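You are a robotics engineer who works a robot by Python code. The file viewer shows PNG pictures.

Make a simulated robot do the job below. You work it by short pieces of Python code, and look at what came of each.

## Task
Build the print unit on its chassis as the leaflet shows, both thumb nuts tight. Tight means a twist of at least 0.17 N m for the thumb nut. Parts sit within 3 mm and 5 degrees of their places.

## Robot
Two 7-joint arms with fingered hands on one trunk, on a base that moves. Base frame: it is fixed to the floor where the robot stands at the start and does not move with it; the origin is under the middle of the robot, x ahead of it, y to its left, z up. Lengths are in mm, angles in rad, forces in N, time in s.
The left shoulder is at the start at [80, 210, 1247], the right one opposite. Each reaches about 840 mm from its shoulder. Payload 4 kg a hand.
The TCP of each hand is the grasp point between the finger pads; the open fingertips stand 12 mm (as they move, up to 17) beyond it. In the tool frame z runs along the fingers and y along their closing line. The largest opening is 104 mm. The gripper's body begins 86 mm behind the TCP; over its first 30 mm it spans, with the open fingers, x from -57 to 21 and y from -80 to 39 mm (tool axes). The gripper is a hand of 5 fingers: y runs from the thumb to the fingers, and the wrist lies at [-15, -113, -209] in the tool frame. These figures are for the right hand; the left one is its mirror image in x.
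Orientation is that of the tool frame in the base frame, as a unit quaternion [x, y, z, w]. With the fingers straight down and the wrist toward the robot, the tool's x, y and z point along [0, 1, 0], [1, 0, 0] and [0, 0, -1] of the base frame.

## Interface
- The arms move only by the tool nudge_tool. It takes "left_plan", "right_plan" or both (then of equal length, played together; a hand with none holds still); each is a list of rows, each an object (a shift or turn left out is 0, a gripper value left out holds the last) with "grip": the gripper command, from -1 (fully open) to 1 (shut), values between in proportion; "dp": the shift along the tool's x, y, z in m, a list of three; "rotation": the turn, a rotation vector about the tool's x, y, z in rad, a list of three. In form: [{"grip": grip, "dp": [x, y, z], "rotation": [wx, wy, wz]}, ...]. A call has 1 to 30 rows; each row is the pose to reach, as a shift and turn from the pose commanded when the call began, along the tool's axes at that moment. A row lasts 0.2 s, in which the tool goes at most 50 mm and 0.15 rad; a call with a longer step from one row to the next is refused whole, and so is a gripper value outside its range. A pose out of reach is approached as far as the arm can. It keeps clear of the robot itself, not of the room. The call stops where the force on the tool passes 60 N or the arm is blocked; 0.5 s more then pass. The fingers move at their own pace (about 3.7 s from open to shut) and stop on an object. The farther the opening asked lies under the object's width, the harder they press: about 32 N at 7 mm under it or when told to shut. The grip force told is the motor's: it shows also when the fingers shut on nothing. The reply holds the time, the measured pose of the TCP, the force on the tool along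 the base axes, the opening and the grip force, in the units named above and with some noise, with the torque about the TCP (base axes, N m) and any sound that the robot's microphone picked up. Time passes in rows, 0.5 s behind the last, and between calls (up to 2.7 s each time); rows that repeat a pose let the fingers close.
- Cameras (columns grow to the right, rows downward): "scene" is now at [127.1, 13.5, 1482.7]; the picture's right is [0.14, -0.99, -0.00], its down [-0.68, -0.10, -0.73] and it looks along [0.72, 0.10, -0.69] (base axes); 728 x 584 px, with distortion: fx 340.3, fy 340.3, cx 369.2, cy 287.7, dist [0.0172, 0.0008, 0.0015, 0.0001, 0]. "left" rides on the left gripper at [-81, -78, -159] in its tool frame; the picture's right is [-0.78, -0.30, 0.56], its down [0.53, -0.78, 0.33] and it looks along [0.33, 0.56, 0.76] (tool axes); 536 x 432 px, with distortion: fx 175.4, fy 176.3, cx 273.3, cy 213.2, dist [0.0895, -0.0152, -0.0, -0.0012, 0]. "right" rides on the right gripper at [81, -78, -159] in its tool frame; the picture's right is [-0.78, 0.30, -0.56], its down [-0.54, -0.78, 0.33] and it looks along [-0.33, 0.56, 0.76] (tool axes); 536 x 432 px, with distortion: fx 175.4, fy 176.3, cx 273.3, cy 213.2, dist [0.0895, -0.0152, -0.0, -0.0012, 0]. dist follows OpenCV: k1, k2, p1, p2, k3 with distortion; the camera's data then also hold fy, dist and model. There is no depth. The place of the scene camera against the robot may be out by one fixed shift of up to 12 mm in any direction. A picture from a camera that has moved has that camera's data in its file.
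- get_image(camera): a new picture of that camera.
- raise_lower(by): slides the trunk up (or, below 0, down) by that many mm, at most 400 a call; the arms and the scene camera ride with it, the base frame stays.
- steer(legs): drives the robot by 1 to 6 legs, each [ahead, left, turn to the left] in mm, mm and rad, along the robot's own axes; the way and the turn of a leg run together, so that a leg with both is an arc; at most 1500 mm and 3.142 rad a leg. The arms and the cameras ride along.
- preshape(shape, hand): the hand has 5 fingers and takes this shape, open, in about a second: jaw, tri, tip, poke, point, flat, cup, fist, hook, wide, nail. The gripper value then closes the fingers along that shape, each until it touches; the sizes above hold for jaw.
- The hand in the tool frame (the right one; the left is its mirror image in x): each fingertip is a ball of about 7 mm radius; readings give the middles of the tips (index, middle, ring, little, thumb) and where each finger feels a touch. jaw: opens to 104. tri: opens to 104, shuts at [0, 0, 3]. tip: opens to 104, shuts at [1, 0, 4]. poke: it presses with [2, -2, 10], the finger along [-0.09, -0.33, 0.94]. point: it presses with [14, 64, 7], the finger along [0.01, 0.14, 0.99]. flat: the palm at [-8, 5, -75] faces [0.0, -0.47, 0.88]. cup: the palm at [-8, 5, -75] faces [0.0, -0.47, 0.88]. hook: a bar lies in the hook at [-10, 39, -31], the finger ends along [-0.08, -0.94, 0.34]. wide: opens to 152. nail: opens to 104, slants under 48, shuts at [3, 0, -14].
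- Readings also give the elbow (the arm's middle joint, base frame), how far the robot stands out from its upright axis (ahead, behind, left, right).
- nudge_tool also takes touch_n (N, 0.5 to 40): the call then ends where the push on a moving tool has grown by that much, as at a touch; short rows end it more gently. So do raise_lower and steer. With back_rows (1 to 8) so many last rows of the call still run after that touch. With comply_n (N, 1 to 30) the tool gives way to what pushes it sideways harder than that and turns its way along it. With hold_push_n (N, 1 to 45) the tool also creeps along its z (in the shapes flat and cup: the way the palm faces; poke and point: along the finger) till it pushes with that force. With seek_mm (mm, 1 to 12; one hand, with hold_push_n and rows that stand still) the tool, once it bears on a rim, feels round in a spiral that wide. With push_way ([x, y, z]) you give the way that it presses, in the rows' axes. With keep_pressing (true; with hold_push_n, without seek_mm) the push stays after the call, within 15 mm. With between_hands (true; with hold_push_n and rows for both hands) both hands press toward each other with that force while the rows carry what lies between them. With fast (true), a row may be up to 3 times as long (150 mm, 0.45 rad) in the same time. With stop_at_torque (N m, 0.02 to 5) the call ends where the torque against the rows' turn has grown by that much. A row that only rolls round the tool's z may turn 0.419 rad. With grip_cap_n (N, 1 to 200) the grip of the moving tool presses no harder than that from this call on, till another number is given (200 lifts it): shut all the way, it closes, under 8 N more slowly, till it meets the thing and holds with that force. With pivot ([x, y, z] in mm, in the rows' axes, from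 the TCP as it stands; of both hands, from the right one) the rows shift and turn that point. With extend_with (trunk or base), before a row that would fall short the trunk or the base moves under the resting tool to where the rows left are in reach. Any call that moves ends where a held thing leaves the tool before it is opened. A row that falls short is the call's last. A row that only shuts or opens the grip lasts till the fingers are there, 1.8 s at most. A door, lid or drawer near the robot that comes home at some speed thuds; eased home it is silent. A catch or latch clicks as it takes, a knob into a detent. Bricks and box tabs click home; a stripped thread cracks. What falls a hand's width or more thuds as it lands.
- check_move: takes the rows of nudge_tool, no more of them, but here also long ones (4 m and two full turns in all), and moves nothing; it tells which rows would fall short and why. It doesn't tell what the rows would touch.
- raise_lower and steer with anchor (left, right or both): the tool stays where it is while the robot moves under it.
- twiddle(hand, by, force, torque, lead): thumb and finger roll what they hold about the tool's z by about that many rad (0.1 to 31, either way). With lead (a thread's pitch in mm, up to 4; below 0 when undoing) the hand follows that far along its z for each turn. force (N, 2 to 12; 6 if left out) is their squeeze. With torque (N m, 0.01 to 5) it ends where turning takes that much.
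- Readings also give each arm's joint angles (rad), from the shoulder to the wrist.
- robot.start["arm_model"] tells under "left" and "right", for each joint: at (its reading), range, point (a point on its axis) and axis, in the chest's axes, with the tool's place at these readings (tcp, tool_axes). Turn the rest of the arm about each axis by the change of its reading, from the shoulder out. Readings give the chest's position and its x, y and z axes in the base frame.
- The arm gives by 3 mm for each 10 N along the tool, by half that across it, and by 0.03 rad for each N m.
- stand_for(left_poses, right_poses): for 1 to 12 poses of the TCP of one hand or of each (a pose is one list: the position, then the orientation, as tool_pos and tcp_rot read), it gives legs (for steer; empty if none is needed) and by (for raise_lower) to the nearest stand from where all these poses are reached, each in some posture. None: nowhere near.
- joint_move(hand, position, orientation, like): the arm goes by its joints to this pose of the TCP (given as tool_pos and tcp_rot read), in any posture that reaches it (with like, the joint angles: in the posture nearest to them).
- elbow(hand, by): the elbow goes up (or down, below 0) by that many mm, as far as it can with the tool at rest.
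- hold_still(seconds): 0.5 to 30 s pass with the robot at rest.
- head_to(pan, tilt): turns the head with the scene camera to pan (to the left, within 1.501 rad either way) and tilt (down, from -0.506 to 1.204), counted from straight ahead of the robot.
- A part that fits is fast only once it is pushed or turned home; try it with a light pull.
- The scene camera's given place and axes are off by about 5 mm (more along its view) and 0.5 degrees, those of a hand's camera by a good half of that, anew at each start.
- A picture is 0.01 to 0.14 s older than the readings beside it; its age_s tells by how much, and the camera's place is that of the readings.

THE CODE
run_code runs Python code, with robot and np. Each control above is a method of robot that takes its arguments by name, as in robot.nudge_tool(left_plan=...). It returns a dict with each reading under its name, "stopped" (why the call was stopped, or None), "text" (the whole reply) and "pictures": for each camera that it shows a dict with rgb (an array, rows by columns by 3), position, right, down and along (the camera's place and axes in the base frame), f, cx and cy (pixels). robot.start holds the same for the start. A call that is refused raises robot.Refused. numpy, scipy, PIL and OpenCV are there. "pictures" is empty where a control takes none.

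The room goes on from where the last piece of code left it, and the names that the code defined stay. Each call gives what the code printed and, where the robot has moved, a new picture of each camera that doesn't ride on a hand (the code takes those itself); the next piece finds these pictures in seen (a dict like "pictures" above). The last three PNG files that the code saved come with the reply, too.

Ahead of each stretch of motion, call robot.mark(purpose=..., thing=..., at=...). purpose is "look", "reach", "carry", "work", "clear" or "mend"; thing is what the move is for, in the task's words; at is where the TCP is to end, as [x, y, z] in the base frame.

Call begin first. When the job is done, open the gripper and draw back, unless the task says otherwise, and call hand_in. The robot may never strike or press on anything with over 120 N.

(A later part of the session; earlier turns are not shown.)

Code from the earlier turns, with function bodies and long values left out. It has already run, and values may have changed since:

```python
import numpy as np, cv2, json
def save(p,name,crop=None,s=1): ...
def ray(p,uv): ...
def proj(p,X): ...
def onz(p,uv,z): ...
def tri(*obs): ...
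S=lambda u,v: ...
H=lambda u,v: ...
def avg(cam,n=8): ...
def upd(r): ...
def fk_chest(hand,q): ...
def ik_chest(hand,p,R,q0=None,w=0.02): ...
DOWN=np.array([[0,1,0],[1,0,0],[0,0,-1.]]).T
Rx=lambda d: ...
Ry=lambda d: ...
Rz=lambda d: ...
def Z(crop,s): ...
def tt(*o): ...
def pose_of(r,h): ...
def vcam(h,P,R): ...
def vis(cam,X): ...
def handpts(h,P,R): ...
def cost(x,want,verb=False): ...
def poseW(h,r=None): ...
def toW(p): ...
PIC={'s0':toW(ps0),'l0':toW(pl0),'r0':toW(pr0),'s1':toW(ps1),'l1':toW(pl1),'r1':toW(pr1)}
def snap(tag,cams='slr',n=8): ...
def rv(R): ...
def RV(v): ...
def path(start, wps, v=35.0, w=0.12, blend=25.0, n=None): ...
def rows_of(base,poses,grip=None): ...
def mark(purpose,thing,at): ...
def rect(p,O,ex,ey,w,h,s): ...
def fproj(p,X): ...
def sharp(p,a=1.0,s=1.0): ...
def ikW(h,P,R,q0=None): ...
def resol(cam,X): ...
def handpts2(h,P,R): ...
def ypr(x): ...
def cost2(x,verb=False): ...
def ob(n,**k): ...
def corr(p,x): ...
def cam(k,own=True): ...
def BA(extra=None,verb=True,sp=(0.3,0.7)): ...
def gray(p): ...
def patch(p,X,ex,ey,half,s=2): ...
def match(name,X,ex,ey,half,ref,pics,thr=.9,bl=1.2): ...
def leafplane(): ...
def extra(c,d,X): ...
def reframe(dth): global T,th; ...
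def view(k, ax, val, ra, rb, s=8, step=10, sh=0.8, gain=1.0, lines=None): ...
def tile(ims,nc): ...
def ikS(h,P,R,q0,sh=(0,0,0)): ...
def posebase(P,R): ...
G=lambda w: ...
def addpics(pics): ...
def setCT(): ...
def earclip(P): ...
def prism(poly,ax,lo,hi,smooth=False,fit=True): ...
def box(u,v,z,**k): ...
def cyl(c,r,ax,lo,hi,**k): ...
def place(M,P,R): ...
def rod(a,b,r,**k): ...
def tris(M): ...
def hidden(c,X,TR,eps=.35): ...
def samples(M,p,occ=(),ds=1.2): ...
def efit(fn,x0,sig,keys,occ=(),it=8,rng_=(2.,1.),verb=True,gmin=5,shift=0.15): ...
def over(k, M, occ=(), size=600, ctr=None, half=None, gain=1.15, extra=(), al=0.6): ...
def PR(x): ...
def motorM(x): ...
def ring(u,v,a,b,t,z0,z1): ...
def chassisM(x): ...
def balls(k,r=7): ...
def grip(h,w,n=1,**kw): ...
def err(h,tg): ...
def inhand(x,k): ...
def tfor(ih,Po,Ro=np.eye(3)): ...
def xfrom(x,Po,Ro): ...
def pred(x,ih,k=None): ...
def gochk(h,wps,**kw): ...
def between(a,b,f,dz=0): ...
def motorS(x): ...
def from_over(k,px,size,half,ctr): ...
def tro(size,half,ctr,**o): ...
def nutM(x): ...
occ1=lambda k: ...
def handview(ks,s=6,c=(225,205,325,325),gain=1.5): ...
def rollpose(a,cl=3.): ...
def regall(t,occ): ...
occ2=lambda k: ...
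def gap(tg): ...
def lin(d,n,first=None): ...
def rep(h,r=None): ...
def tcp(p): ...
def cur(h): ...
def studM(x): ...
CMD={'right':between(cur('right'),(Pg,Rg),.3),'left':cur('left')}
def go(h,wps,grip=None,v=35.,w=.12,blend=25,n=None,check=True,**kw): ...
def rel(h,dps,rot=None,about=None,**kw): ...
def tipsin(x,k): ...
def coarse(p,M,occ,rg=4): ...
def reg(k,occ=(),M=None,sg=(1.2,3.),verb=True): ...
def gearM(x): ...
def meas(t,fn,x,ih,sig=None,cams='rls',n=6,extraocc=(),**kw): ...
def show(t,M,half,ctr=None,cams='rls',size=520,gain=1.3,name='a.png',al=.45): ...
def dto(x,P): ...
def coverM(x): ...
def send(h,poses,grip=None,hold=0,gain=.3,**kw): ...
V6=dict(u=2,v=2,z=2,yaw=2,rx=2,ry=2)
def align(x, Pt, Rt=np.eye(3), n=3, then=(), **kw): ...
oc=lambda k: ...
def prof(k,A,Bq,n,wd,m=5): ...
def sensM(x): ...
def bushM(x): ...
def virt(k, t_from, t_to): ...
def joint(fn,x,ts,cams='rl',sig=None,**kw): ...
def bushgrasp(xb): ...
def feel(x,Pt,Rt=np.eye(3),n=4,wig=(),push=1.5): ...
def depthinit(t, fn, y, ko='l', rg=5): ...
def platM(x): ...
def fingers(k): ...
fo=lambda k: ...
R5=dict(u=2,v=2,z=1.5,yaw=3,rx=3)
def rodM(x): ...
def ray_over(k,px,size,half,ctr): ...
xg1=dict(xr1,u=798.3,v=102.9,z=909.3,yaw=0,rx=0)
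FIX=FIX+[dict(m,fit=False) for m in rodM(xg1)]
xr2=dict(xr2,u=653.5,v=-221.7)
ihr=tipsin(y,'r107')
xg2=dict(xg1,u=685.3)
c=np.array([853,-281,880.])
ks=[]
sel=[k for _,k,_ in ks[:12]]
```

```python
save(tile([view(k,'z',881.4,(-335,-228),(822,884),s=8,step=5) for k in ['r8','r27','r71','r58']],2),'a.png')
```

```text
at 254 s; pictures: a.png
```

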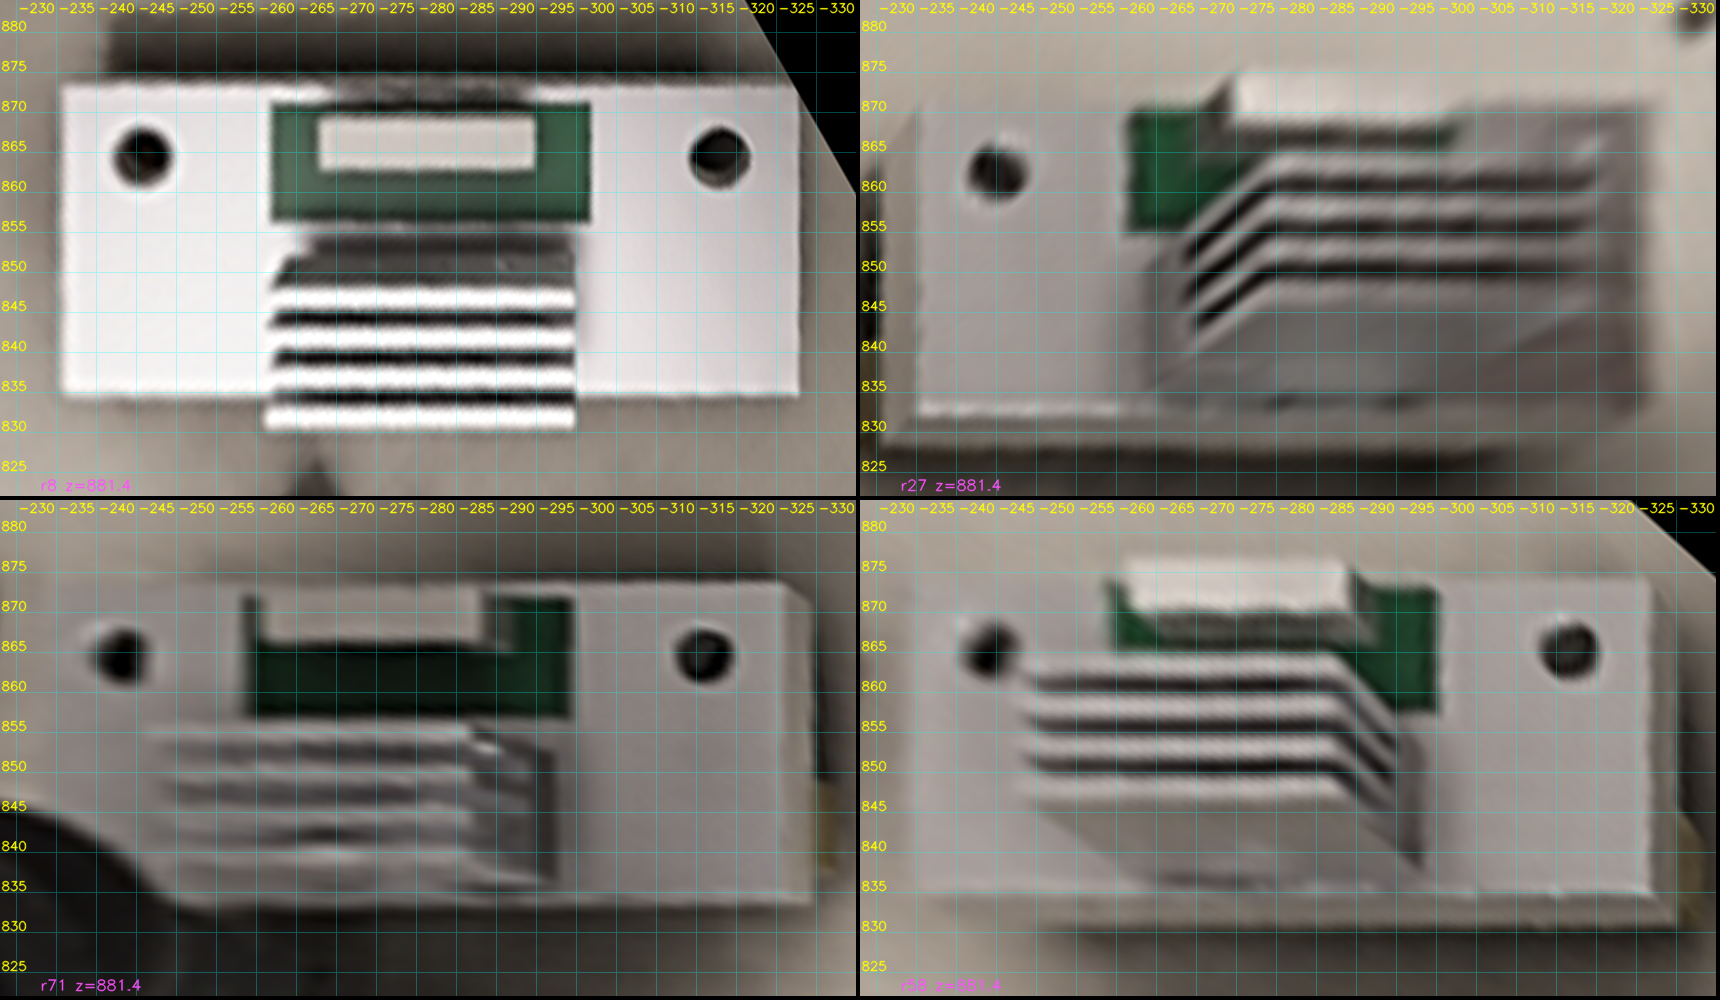

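```python
def headM(x):
    return place([box((x['a0'],x['a1']),(-x['W'],x['W']),(-x['t'],0)),
      cyl((0,36),x['rh'],2,0,.05),cyl((0,-36),x['rh'],2,0,.05),
      box((x['b0'],x['b1']),(-x['bw'],x['bw']),(0,x['bh'])),
      box((x['p0'],x['p1']),(-20,20),(0,x['ph'])),
      box((x['c0'],x['c1']),(-13,13),(x['ph'],x['ch'])),
      box((x['h0'],x['h1']),(-x['hw'],x['hw']),(-x['t']-x['ht'],-x['t']))],*PR(x))
xh=dict(u=864.0,v=-280.6,z=881.6,yaw=0,rx=0,ry=0,a0=-30,a1=9,W=46,t=4,rh=3.5,b0=-28,b1=-12,bw=18,bh=12,p0=-8,p1=7,ph=.6,c0=0,c1=6.3,ch=4.5,h0=-25,h1=-13,hw=45,ht=4)
ks=['r9','r8','r27','r26','r71','r70','r58','r57','r7']
occ=lambda k:fingers(k)
xh=efit(headM,xh,dict(u=2,v=2,z=2,yaw=1),ks,occ=occ,rng_=(2.5,1.5),shift=1.2)
xh=efit(headM,xh,dict(u=2,v=2,z=2,yaw=1,rx=1,ry=1,a0=.7,a1=.7,W=.7,t=1,rh=.5,b0=1,b1=1,bw=1,bh=1.5,p0=.7,p1=.7,c0=1,c1=1,ch=1,h0=1,h1=1,hw=1,ht=1),ks,occ=occ,rng_=(2.2,1.0),shift=1.2)
save(tile([over(k,headM(xh),occ=occ,half=52,size=640,al=.5) for k in ['r9','r27','r71','r58','r7','l99']],3),'a.png')
```

```text
u=864.43(0.11) v=-281.35(0.06) z=882.50(0.15) yaw=-0.15(0.04)
u=863.67(0.12) v=-281.52(0.08) z=882.25(0.19) yaw=0.07(0.04) rx=0.03(0.06) ry=-0.26(0.10) a0=-29.95(0.05) a1=9.32(0.04) W=45.99(0.03) t=5.80(0.06) rh=3.29(0.02) b0=-27.96(0.06) b1=-11.50(0.05) bw=17.88(0.03) bh=12.43(0.06) p0=-7.59(0.05) p1=7.10(0.05) c0=0.06(0.05) c1=6.32(0.05) ch=4.90(0.06) h0=-25.00(1.00) h1=-13.00(1.00) hw=43.75(0.63) ht=3.00(0.78)
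at 254 s; pictures: a.png
```

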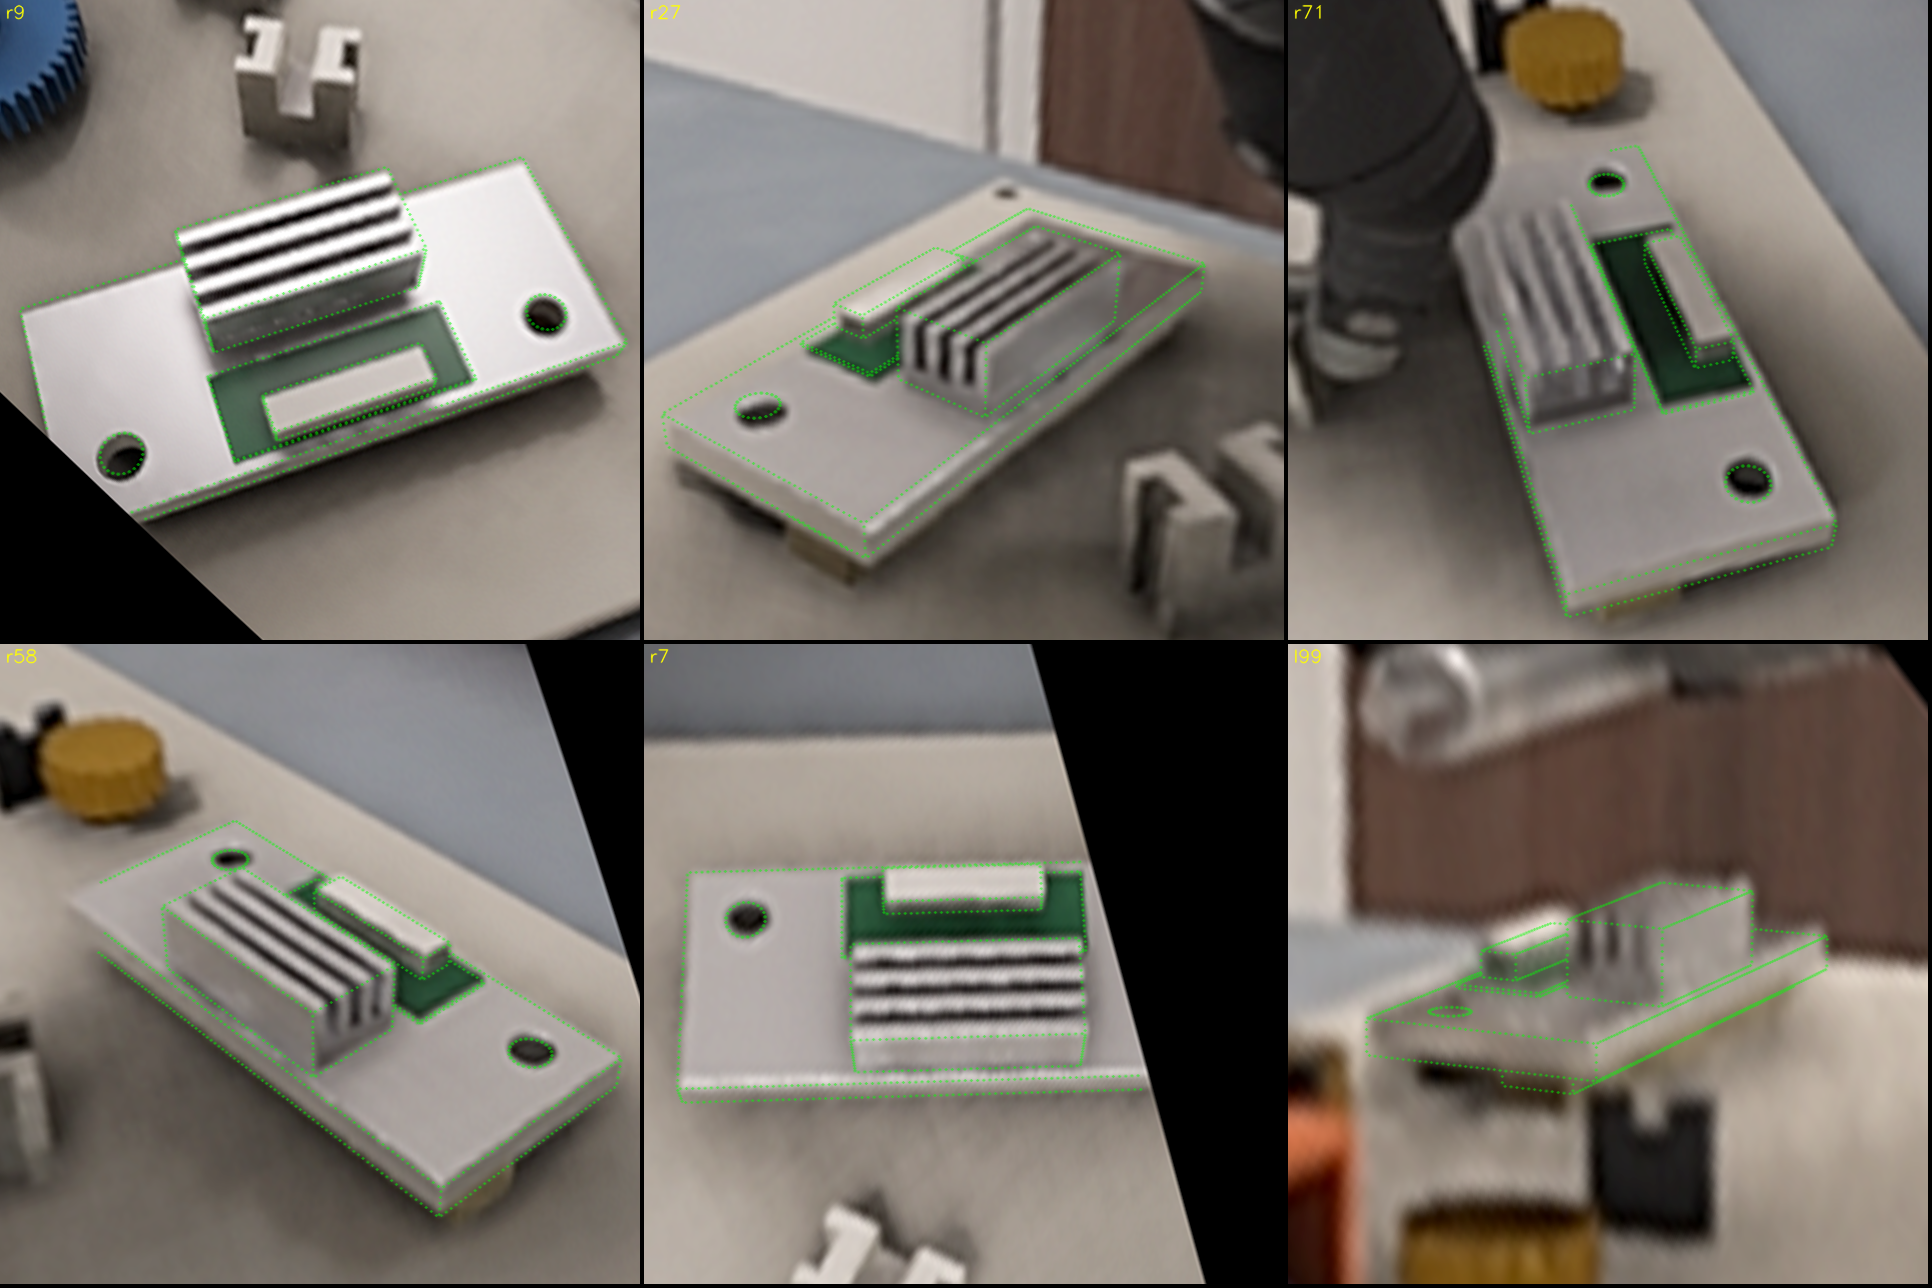

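```python
xh=dict(xh,t=5,ht=8,z=881.6,hw=44,h0=-25,h1=-13,ry=0,rx=0,rh=3.4)
xh=efit(headM,xh,dict(u=1,v=1,z=.5,yaw=1,a0=.7,a1=.7,W=.7,t=.3,rh=.5,b0=1,b1=1,bw=1,bh=1.5,p0=.7,p1=.7,ph=.5,c0=1,c1=1,ch=1,h0=1,h1=1,hw=1,ht=1),ks,occ=occ,rng_=(1.2,.8),shift=1.2)
P,R=CMD['right'];tz=R[:,2]
end=(np.array([678,80,965.]),Ry(-20)@DOWN)
mark('clear','guide roller',end[0])
r=grip('right',20,1)
r=go('right',[(P-tz*22,R),end],v=25,blend=12)
snap('111','rls',6);regall('111',lambda k:fingers(k))
y=efit(rodM,xg2,R5,['r111','l111'],occ=oc,rng_=(1.5,1))
show('111',rodM(xg2),70,cams='rl',size=900,al=.35)
```

```text
u=863.61(0.11) v=-281.49(0.06) z=882.28(0.14) yaw=0.05(0.04) a0=-30.17(0.05) a1=9.32(0.04) W=46.00(0.03) t=5.56(0.06) rh=3.25(0.02) b0=-28.06(0.06) b1=-11.55(0.05) bw=17.87(0.03) bh=12.33(0.06) p0=-7.52(0.05) p1=6.45(0.05) ph=0.67(0.06) c0=0.11(0.05) c1=6.33(0.05) ch=4.84(0.06) h0=-24.49(0.27) h1=-12.71(0.27) hw=44.41(0.25) ht=8.48(0.38)
right t 255.3 P [693.   99.6 900.2] F [ 0.2 -0.2  0.3] mean [-0.   0.3  0.8] M [-0.01  0.    0.01] w 19.8 gf 0.1 Fl 1.2
   tips [3.0, 17.7, -12.8] [2.8, -17.7, -15.3]
right t 256.8 P [678.6  77.3 963.7] F [0.1 0.6 0.2]  M [-0.01  0.   -0.01] w 19.9 gf 0.0 Fl 1.0
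   at [678.55  77.3  963.5 ] err [ 0.55 -2.7  -1.5 ] [-0.3  0.1 -0.3]
reg r111 [ 0.15  0.06 -0.07]; reg l111 [-0.79  1.07 -1.55]; reg s111 [-0.06 -0.26 -0.13]; u=683.98(0.18) v=103.99(0.22) z=910.57(0.22) yaw=0.45(0.13) rx=0.31(0.14)
at 257 s; pictures: scene, a.png
```

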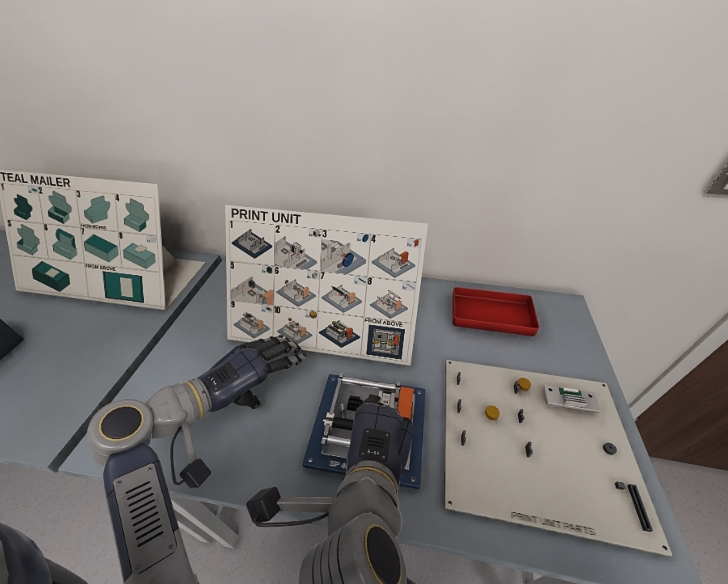

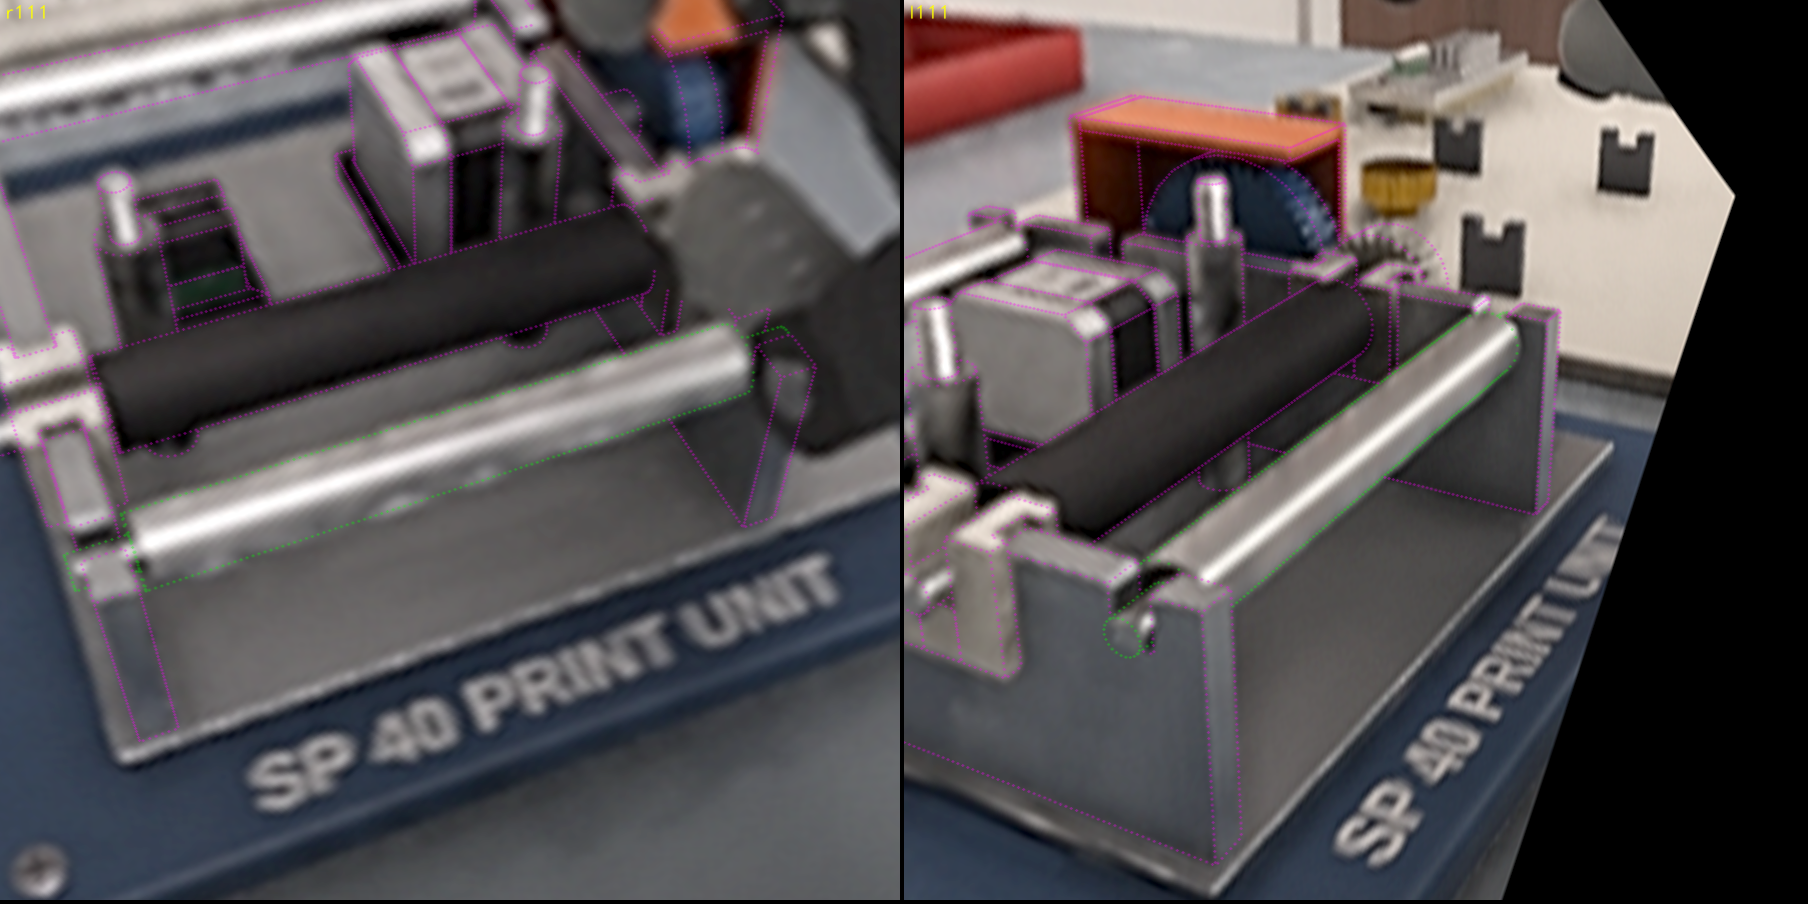

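```python
FIX=FIX+[dict(m,fit=False) for m in rodM(dict(xg2,v=102.2))]
xh=dict(xh,t=5.3,p1=7.0)
th_=np.array([853.7,-281.4,881.3])
mark('reach','print head',th_)
r=upd(robot.preshape(shape='tri',hand='right'))
r=go('right',[(np.array([700,-20,966.]),Ry(-14)@DOWN),(np.array([845,-268,935.]),DOWN),(th_+[0,0,20],DOWN)],grip=G(48),v=36,blend=25,grip_cap_n=12);print(r['right_fingertips'])
snap('112','rs',6)
y=efit(headM,xh,dict(u=2,v=2,z=.5,yaw=1),['r112'],occ=fingers,rng_=(2.5,1.2))
save(tile([over(k,headM(y),occ=fo,size=800,half=60,gain=1.3,al=.45) for k in ['r112','s112']],2),'a.png')
tipsin(y,'r112');
```

```text
right t 261.7 P [ 852.5 -281.2  902.5] F [ 0.3 -0.2 -0.3]  M [-0.01  0.01  0.03] w 48.1 gf 0.0 Fl 0.2
   at [ 851.79 -280.65  901.98] err [-1.91  0.75  0.68] [-0.  -0.1 -0.1]
[[8.1, 31.8, 3.7], [-8.4, 30.8, 3.8], [-24.0, -7.4, -54.2], [-35.9, -9.6, -61.9], [-0.2, -31.6, 2.7]]
u=863.59(0.23) v=-281.68(0.22) z=881.39(0.37) yaw=-0.45(0.20)
tips in part [19.2  9.8 16.4] [-44.1   1.1  17.4] mid [-12.4   5.5  16.9]
at 262 s; pictures: scene, a.png
```

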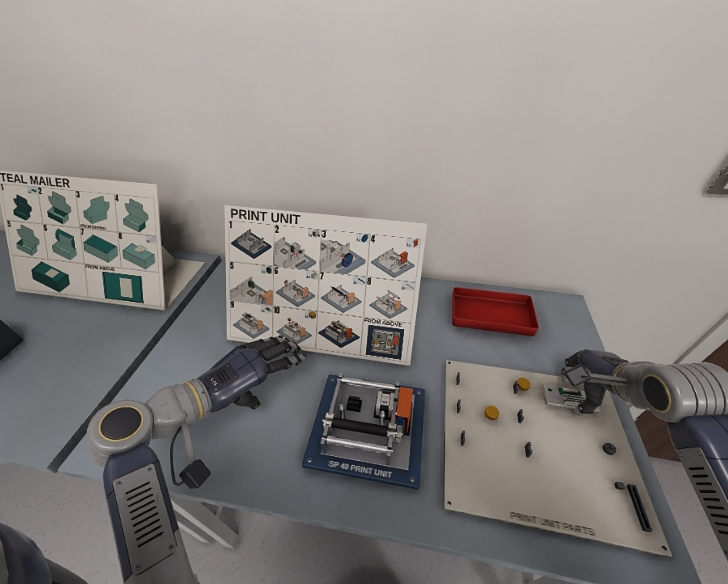

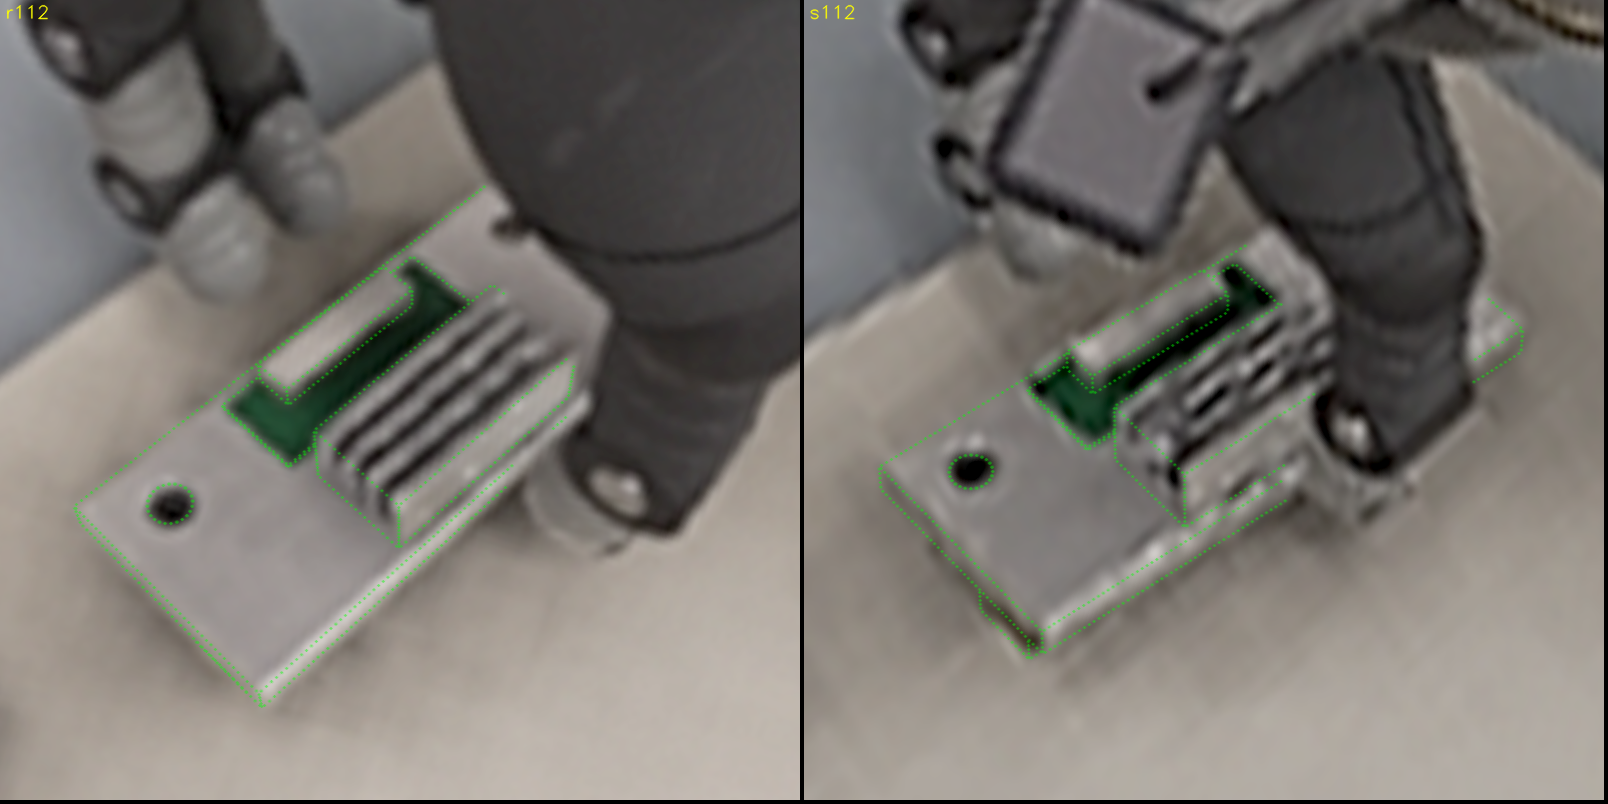

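```python
xh=y
print(CMD['right'][0])
d=np.array([1.2,-.6,0])
r=rel('right',[d*.6+[0,0,-4],d+[0,0,-9],d+[0,0,-13.5],d+[0,0,-17],d+[0,0,-19],d+[0,0,-20]],touch_n=2.5);print(r['right_fingertips'])
snap('113','rs',6)
y=efit(headM,xh,dict(u=2,v=2,z=1.5,yaw=1),['r113'],occ=fingers,rng_=(2.5,1.2))
save(tile([over(k,headM(y),occ=fo,size=800,half=60,gain=1.3,al=.45) for k in ['r113','s113']],2),'a.png')
tipsin(y,'r113');
```

```text
[ 853.126 -281.175  901.504]
right t 263.1 P [ 854.6 -280.2  880.3] F [-0.6 -0.3 -0.4]  M [-0.01  0.02  0.03] w 48.1 gf 0.0 Fl 0.7
   at [ 854.53 -280.71  880.44] err [ 0.21  1.07 -1.06] [ 0.  -0.  -0.1]
[[8.1, 31.8, 3.7], [-8.4, 30.8, 3.8], [-24.0, -7.4, -54.2], [-35.9, -9.6, -61.9], [-0.2, -31.6, 2.7]]
u=864.17(0.26) v=-282.45(0.22) z=881.76(0.49) yaw=-0.78(0.21)
tips in part [22.   9.6 -4.9] [-41.3   0.5  -3.9] mid [-9.7  5.  -4.4]
at 263 s; pictures: scene, a.png
```

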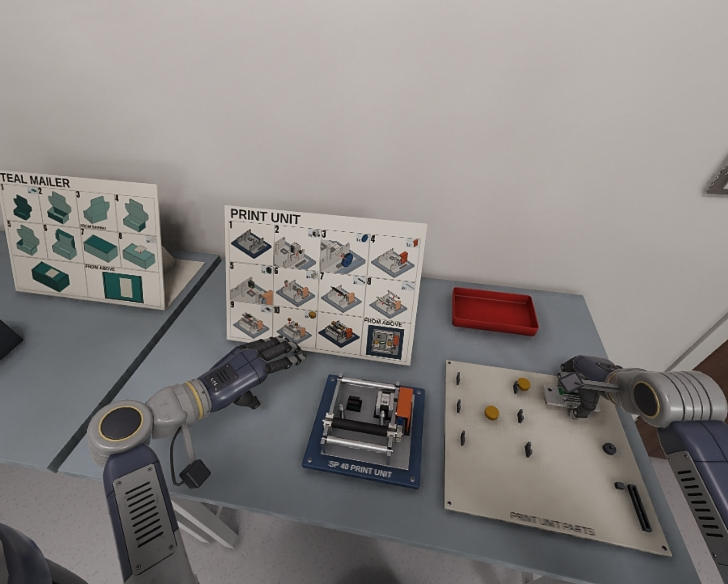

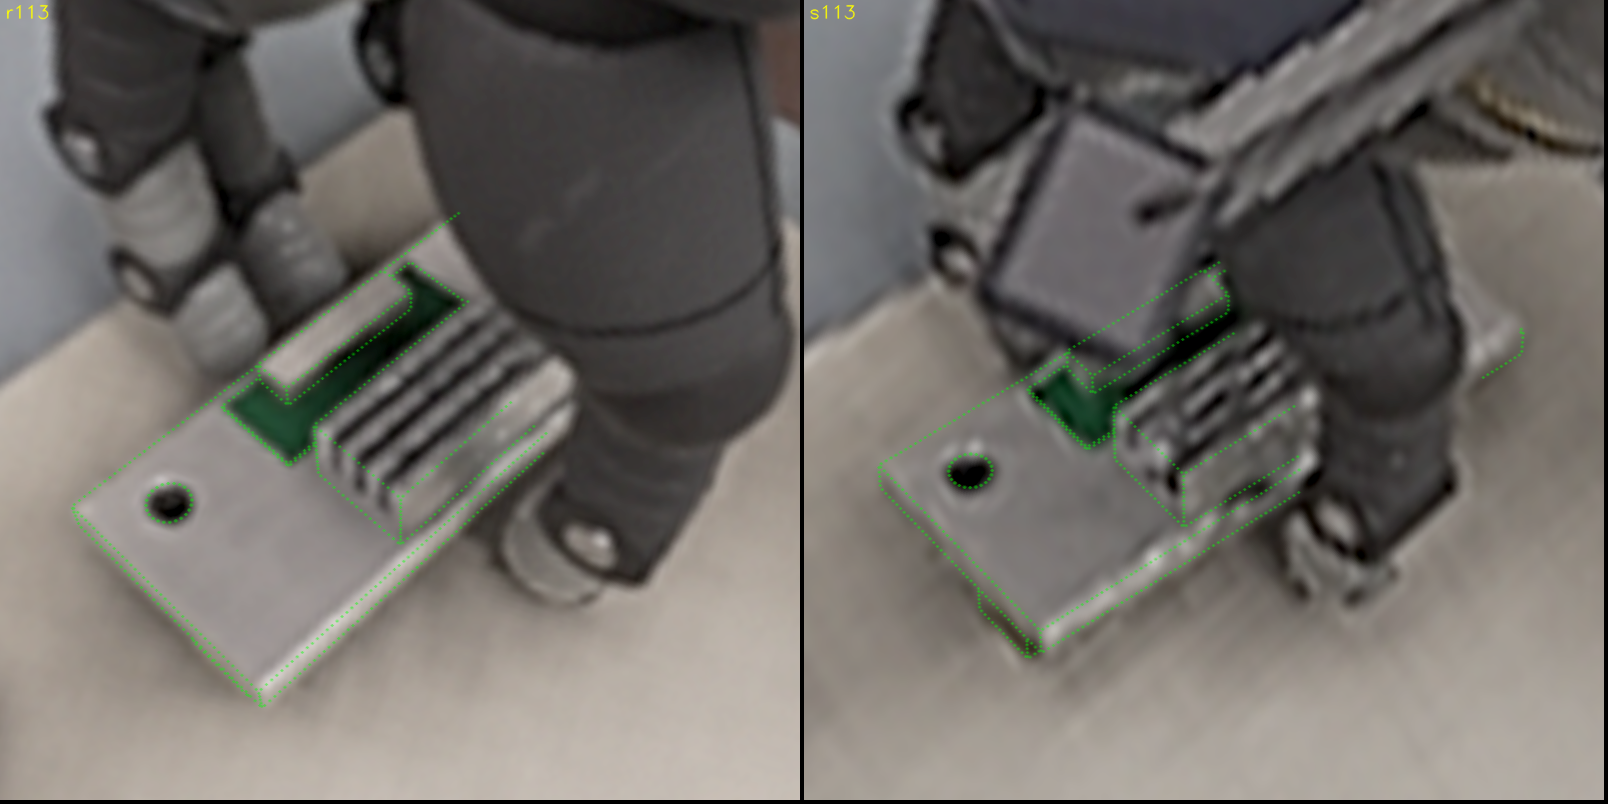

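```python
xh=y
r=grip('right',0,2,grip_cap_n=12);print(r['right_fingertips'])
snap('114','rs',6)
y=efit(headM,xh,dict(u=2,v=2,z=1.5,yaw=2,rx=2,ry=2),['r114'],occ=fingers,rng_=(2.5,1.2))
save(tile([over(k,headM(y),occ=fo,size=800,half=60,gain=1.3,al=.45) for k in ['r114','s114']],2),'a.png')
ihh=tipsin(y,'r114')
print([None if not isinstance(t,(list,np.ndarray)) else (ihh[1].T@(np.array(t)-ihh[0])).round(1) for t in r['right_touch']] if not isinstance(r['right_touch'],str) else ihh[0])
```

```text
right t 264.8 P [ 854.6 -280.2  880.3] F [-0.3  0.7  0.2] mean [0.2 0.1 0.2] M [ 0.02 -0.01 -0.02] w 34.6 gf 11.6 Fl 0.9
   | right_touch: [[9.0, 18.9, 3.8], [-8.3, 19.5, 4.6], -, -, [0.2, -19.8, 2.7]]
   tips [9.0, 22.8, 3.4] [0.1, -25.0, 3.3]
[[9.0, 22.8, 3.4], [-7.9, 24.6, 3.7], [-24.2, -7.0, -63.3], [-35.8, -8.0, -67.7], [0.1, -25.0, 3.3]]
u=863.20(0.37) v=-282.85(0.26) z=881.85(0.59) yaw=-1.86(0.33) rx=-1.97(0.61) ry=3.30(0.59)
tips in part [13.9 11.2 -3.4] [-33.5   0.9  -6.4] mid [-9.8  6.1 -4.9]
[array([10.1, 11.1, -4.1]), array([11.3, -6.1, -5.4]), None, None, array([-28.3,   1.1,  -5.5])]
at 265 s; pictures: scene, a.png
```

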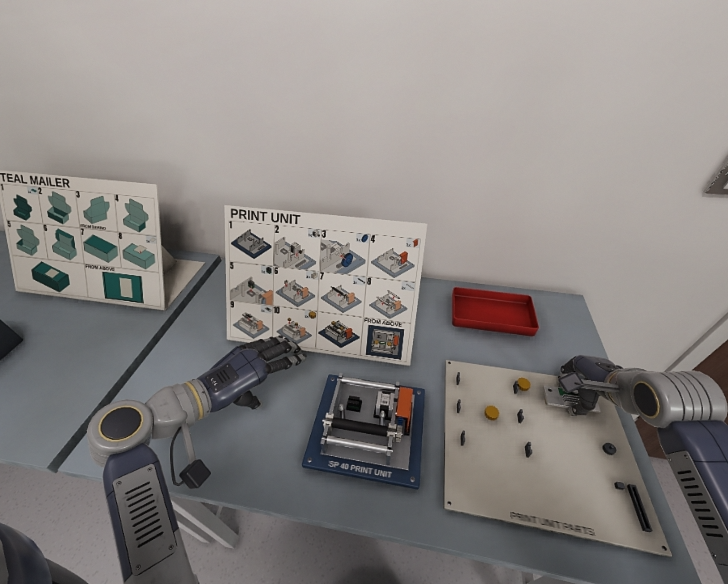

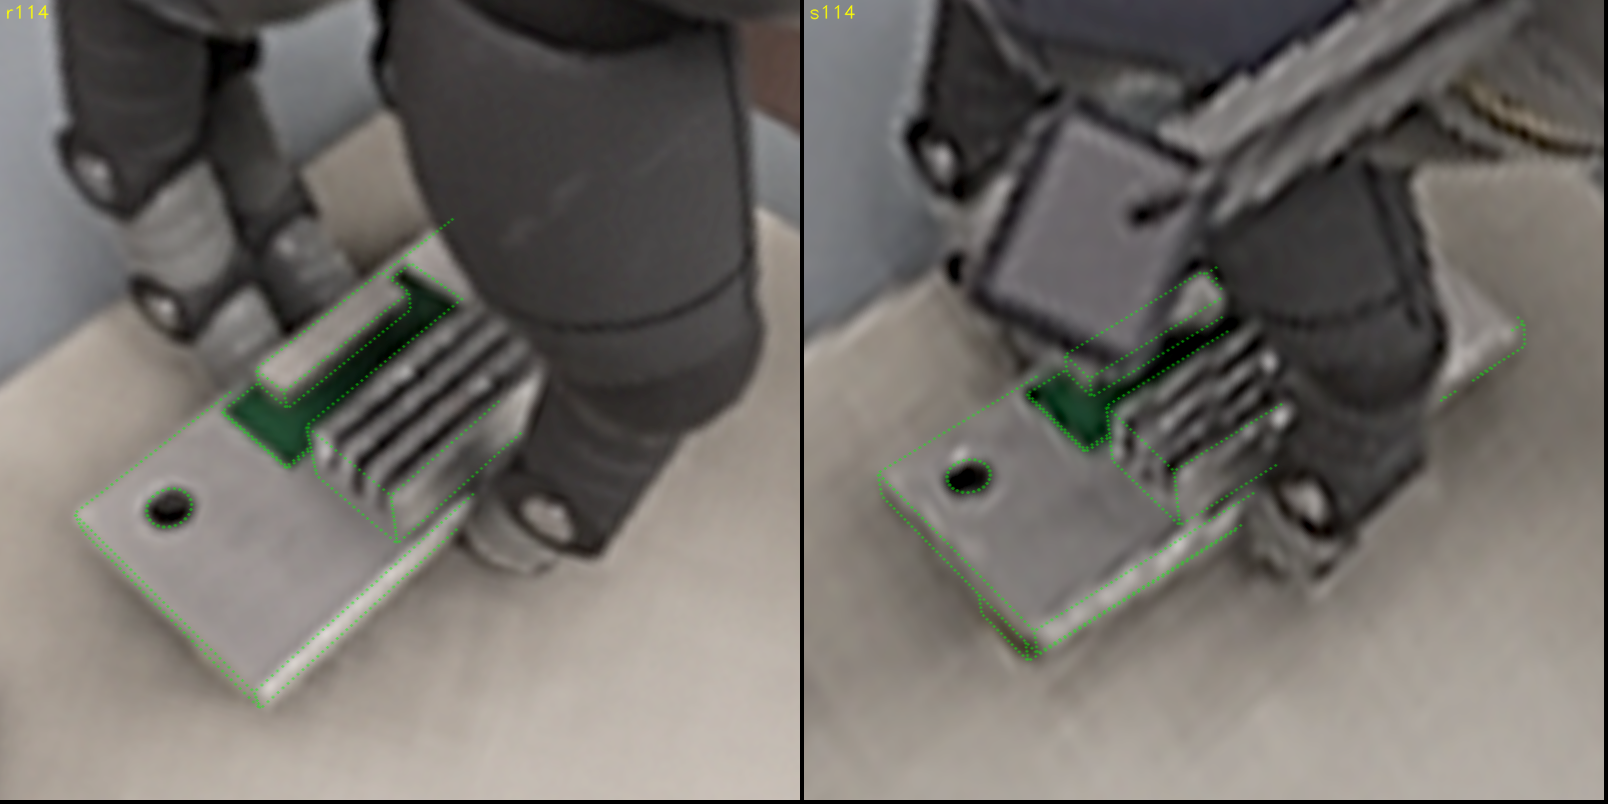

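```python
y=efit(headM,xh,dict(u=2,v=2,z=.7,yaw=2),['r114'],occ=fingers,rng_=(2.5,1.2));ihh=tipsin(y,'r114')
HP=np.array([734.4,102.95,931.2])
tg=tfor(ihh,HP);print(tg,gap(tg))
mark('carry','print head',tg[0])
r=rel('right',[(0,0,2),(0,0,6),(0,0,12),(0,0,19)]);print(r['right_fingertips'])
snap('115','r',6)
save(handview(['r114','r115'],s=6,c=(195,195,325,325)),'b.png')
```

```text
u=863.30(0.26) v=-282.55(0.21) z=881.77(0.43) yaw=-0.71(0.23)
tips in part [13.8 10.5 -4.5] [-33.9   1.1  -4.4] mid [-10.    5.8  -4.5]
(array([725.55 , 104.198, 930.056]), array([[-0.011,  1.   , -0.   ],
       [ 1.   ,  0.011,  0.   ],
       [ 0.   , -0.   , -1.   ]])) [78, 148, 128, 99, 121, 144]
right t 266.1 P [ 855.  -281.9  899.2] F [ 0.8  0.7 -1.1]  M [-0.    0.02 -0.01] w 34.6 gf 11.9 Fl 0.4
   | right_touch: [[9.3, 17.7, 3.4], [-7.6, 19.1, 3.8], -, -, [0.5, -20.2, 2.6]]
   at [ 854.77 -281.09  899.54] err [ 0.39  0.37 -0.65] [ 0.1 -0.  -0. ]
[[9.0, 22.8, 3.4], [-7.9, 24.6, 3.7], [-24.5, -4.2, -66.4], [-36.8, -6.8, -70.7], [0.1, -25.0, 3.3]]
at 266 s; pictures: scene, b.png
```

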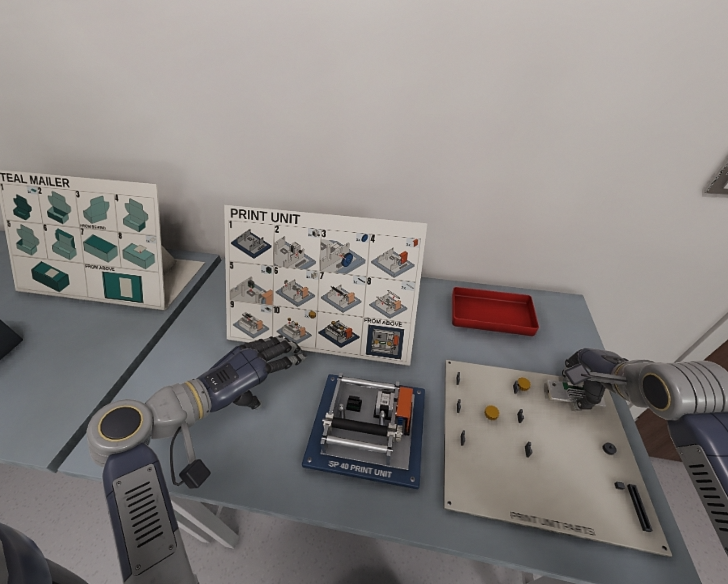

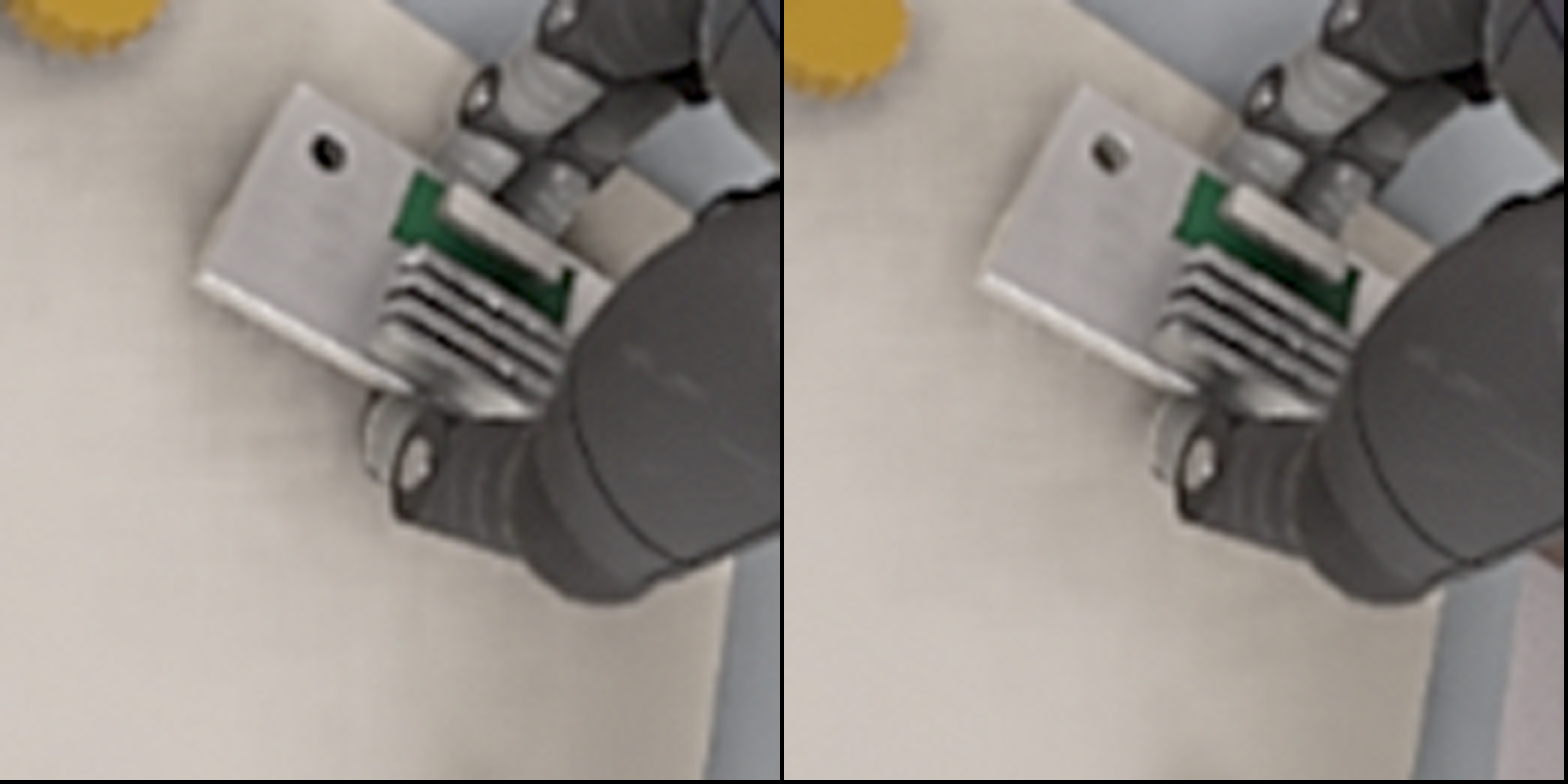

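```python
P,R=CMD['right']
wp=[(P+[-4,12,22],R),tfor(ihh,(790,-100,964)),tfor(ihh,(734.4,100,965)),tfor(ihh,(734.4,102.95,947.5))]
r=go('right',wp,v=28,blend=14)
y=meas('116',headM,xh,ihh,V6,cams='rl',rng_=(2.5,1.2))
show('116',headM(y),58,cams='rl',size=950,al=.4)
```

```text
right t 270.8 P [726.3 104.  944.9] F [ 0.6  0.2 -2. ]  M [-0.01 -0.02  0.  ] w 32.8 gf 11.6 Fl 0.9
   | right_touch: [[8.8, 19.4, 4.0], [-9.1, 19.2, 3.8], -, -, [0.4, -20.0, 2.4]]
   at [726.   104.05 945.36] err [ 0.45 -0.14 -0.99] [0.1 0.1 0.1]
reg r116 [ 0.58  0.58 -0.25]; reg l116 [-1.37  0.26 -0.87]; pred u=735.18 v=103.28 z=946.83 yaw=0.11 rx=0.32 ry=0.01
u=735.77(0.17) v=102.70(0.19) z=944.87(0.19) yaw=1.33(0.15) rx=0.84(0.18) ry=-0.68(0.20)
at 271 s; pictures: scene, a.png
```

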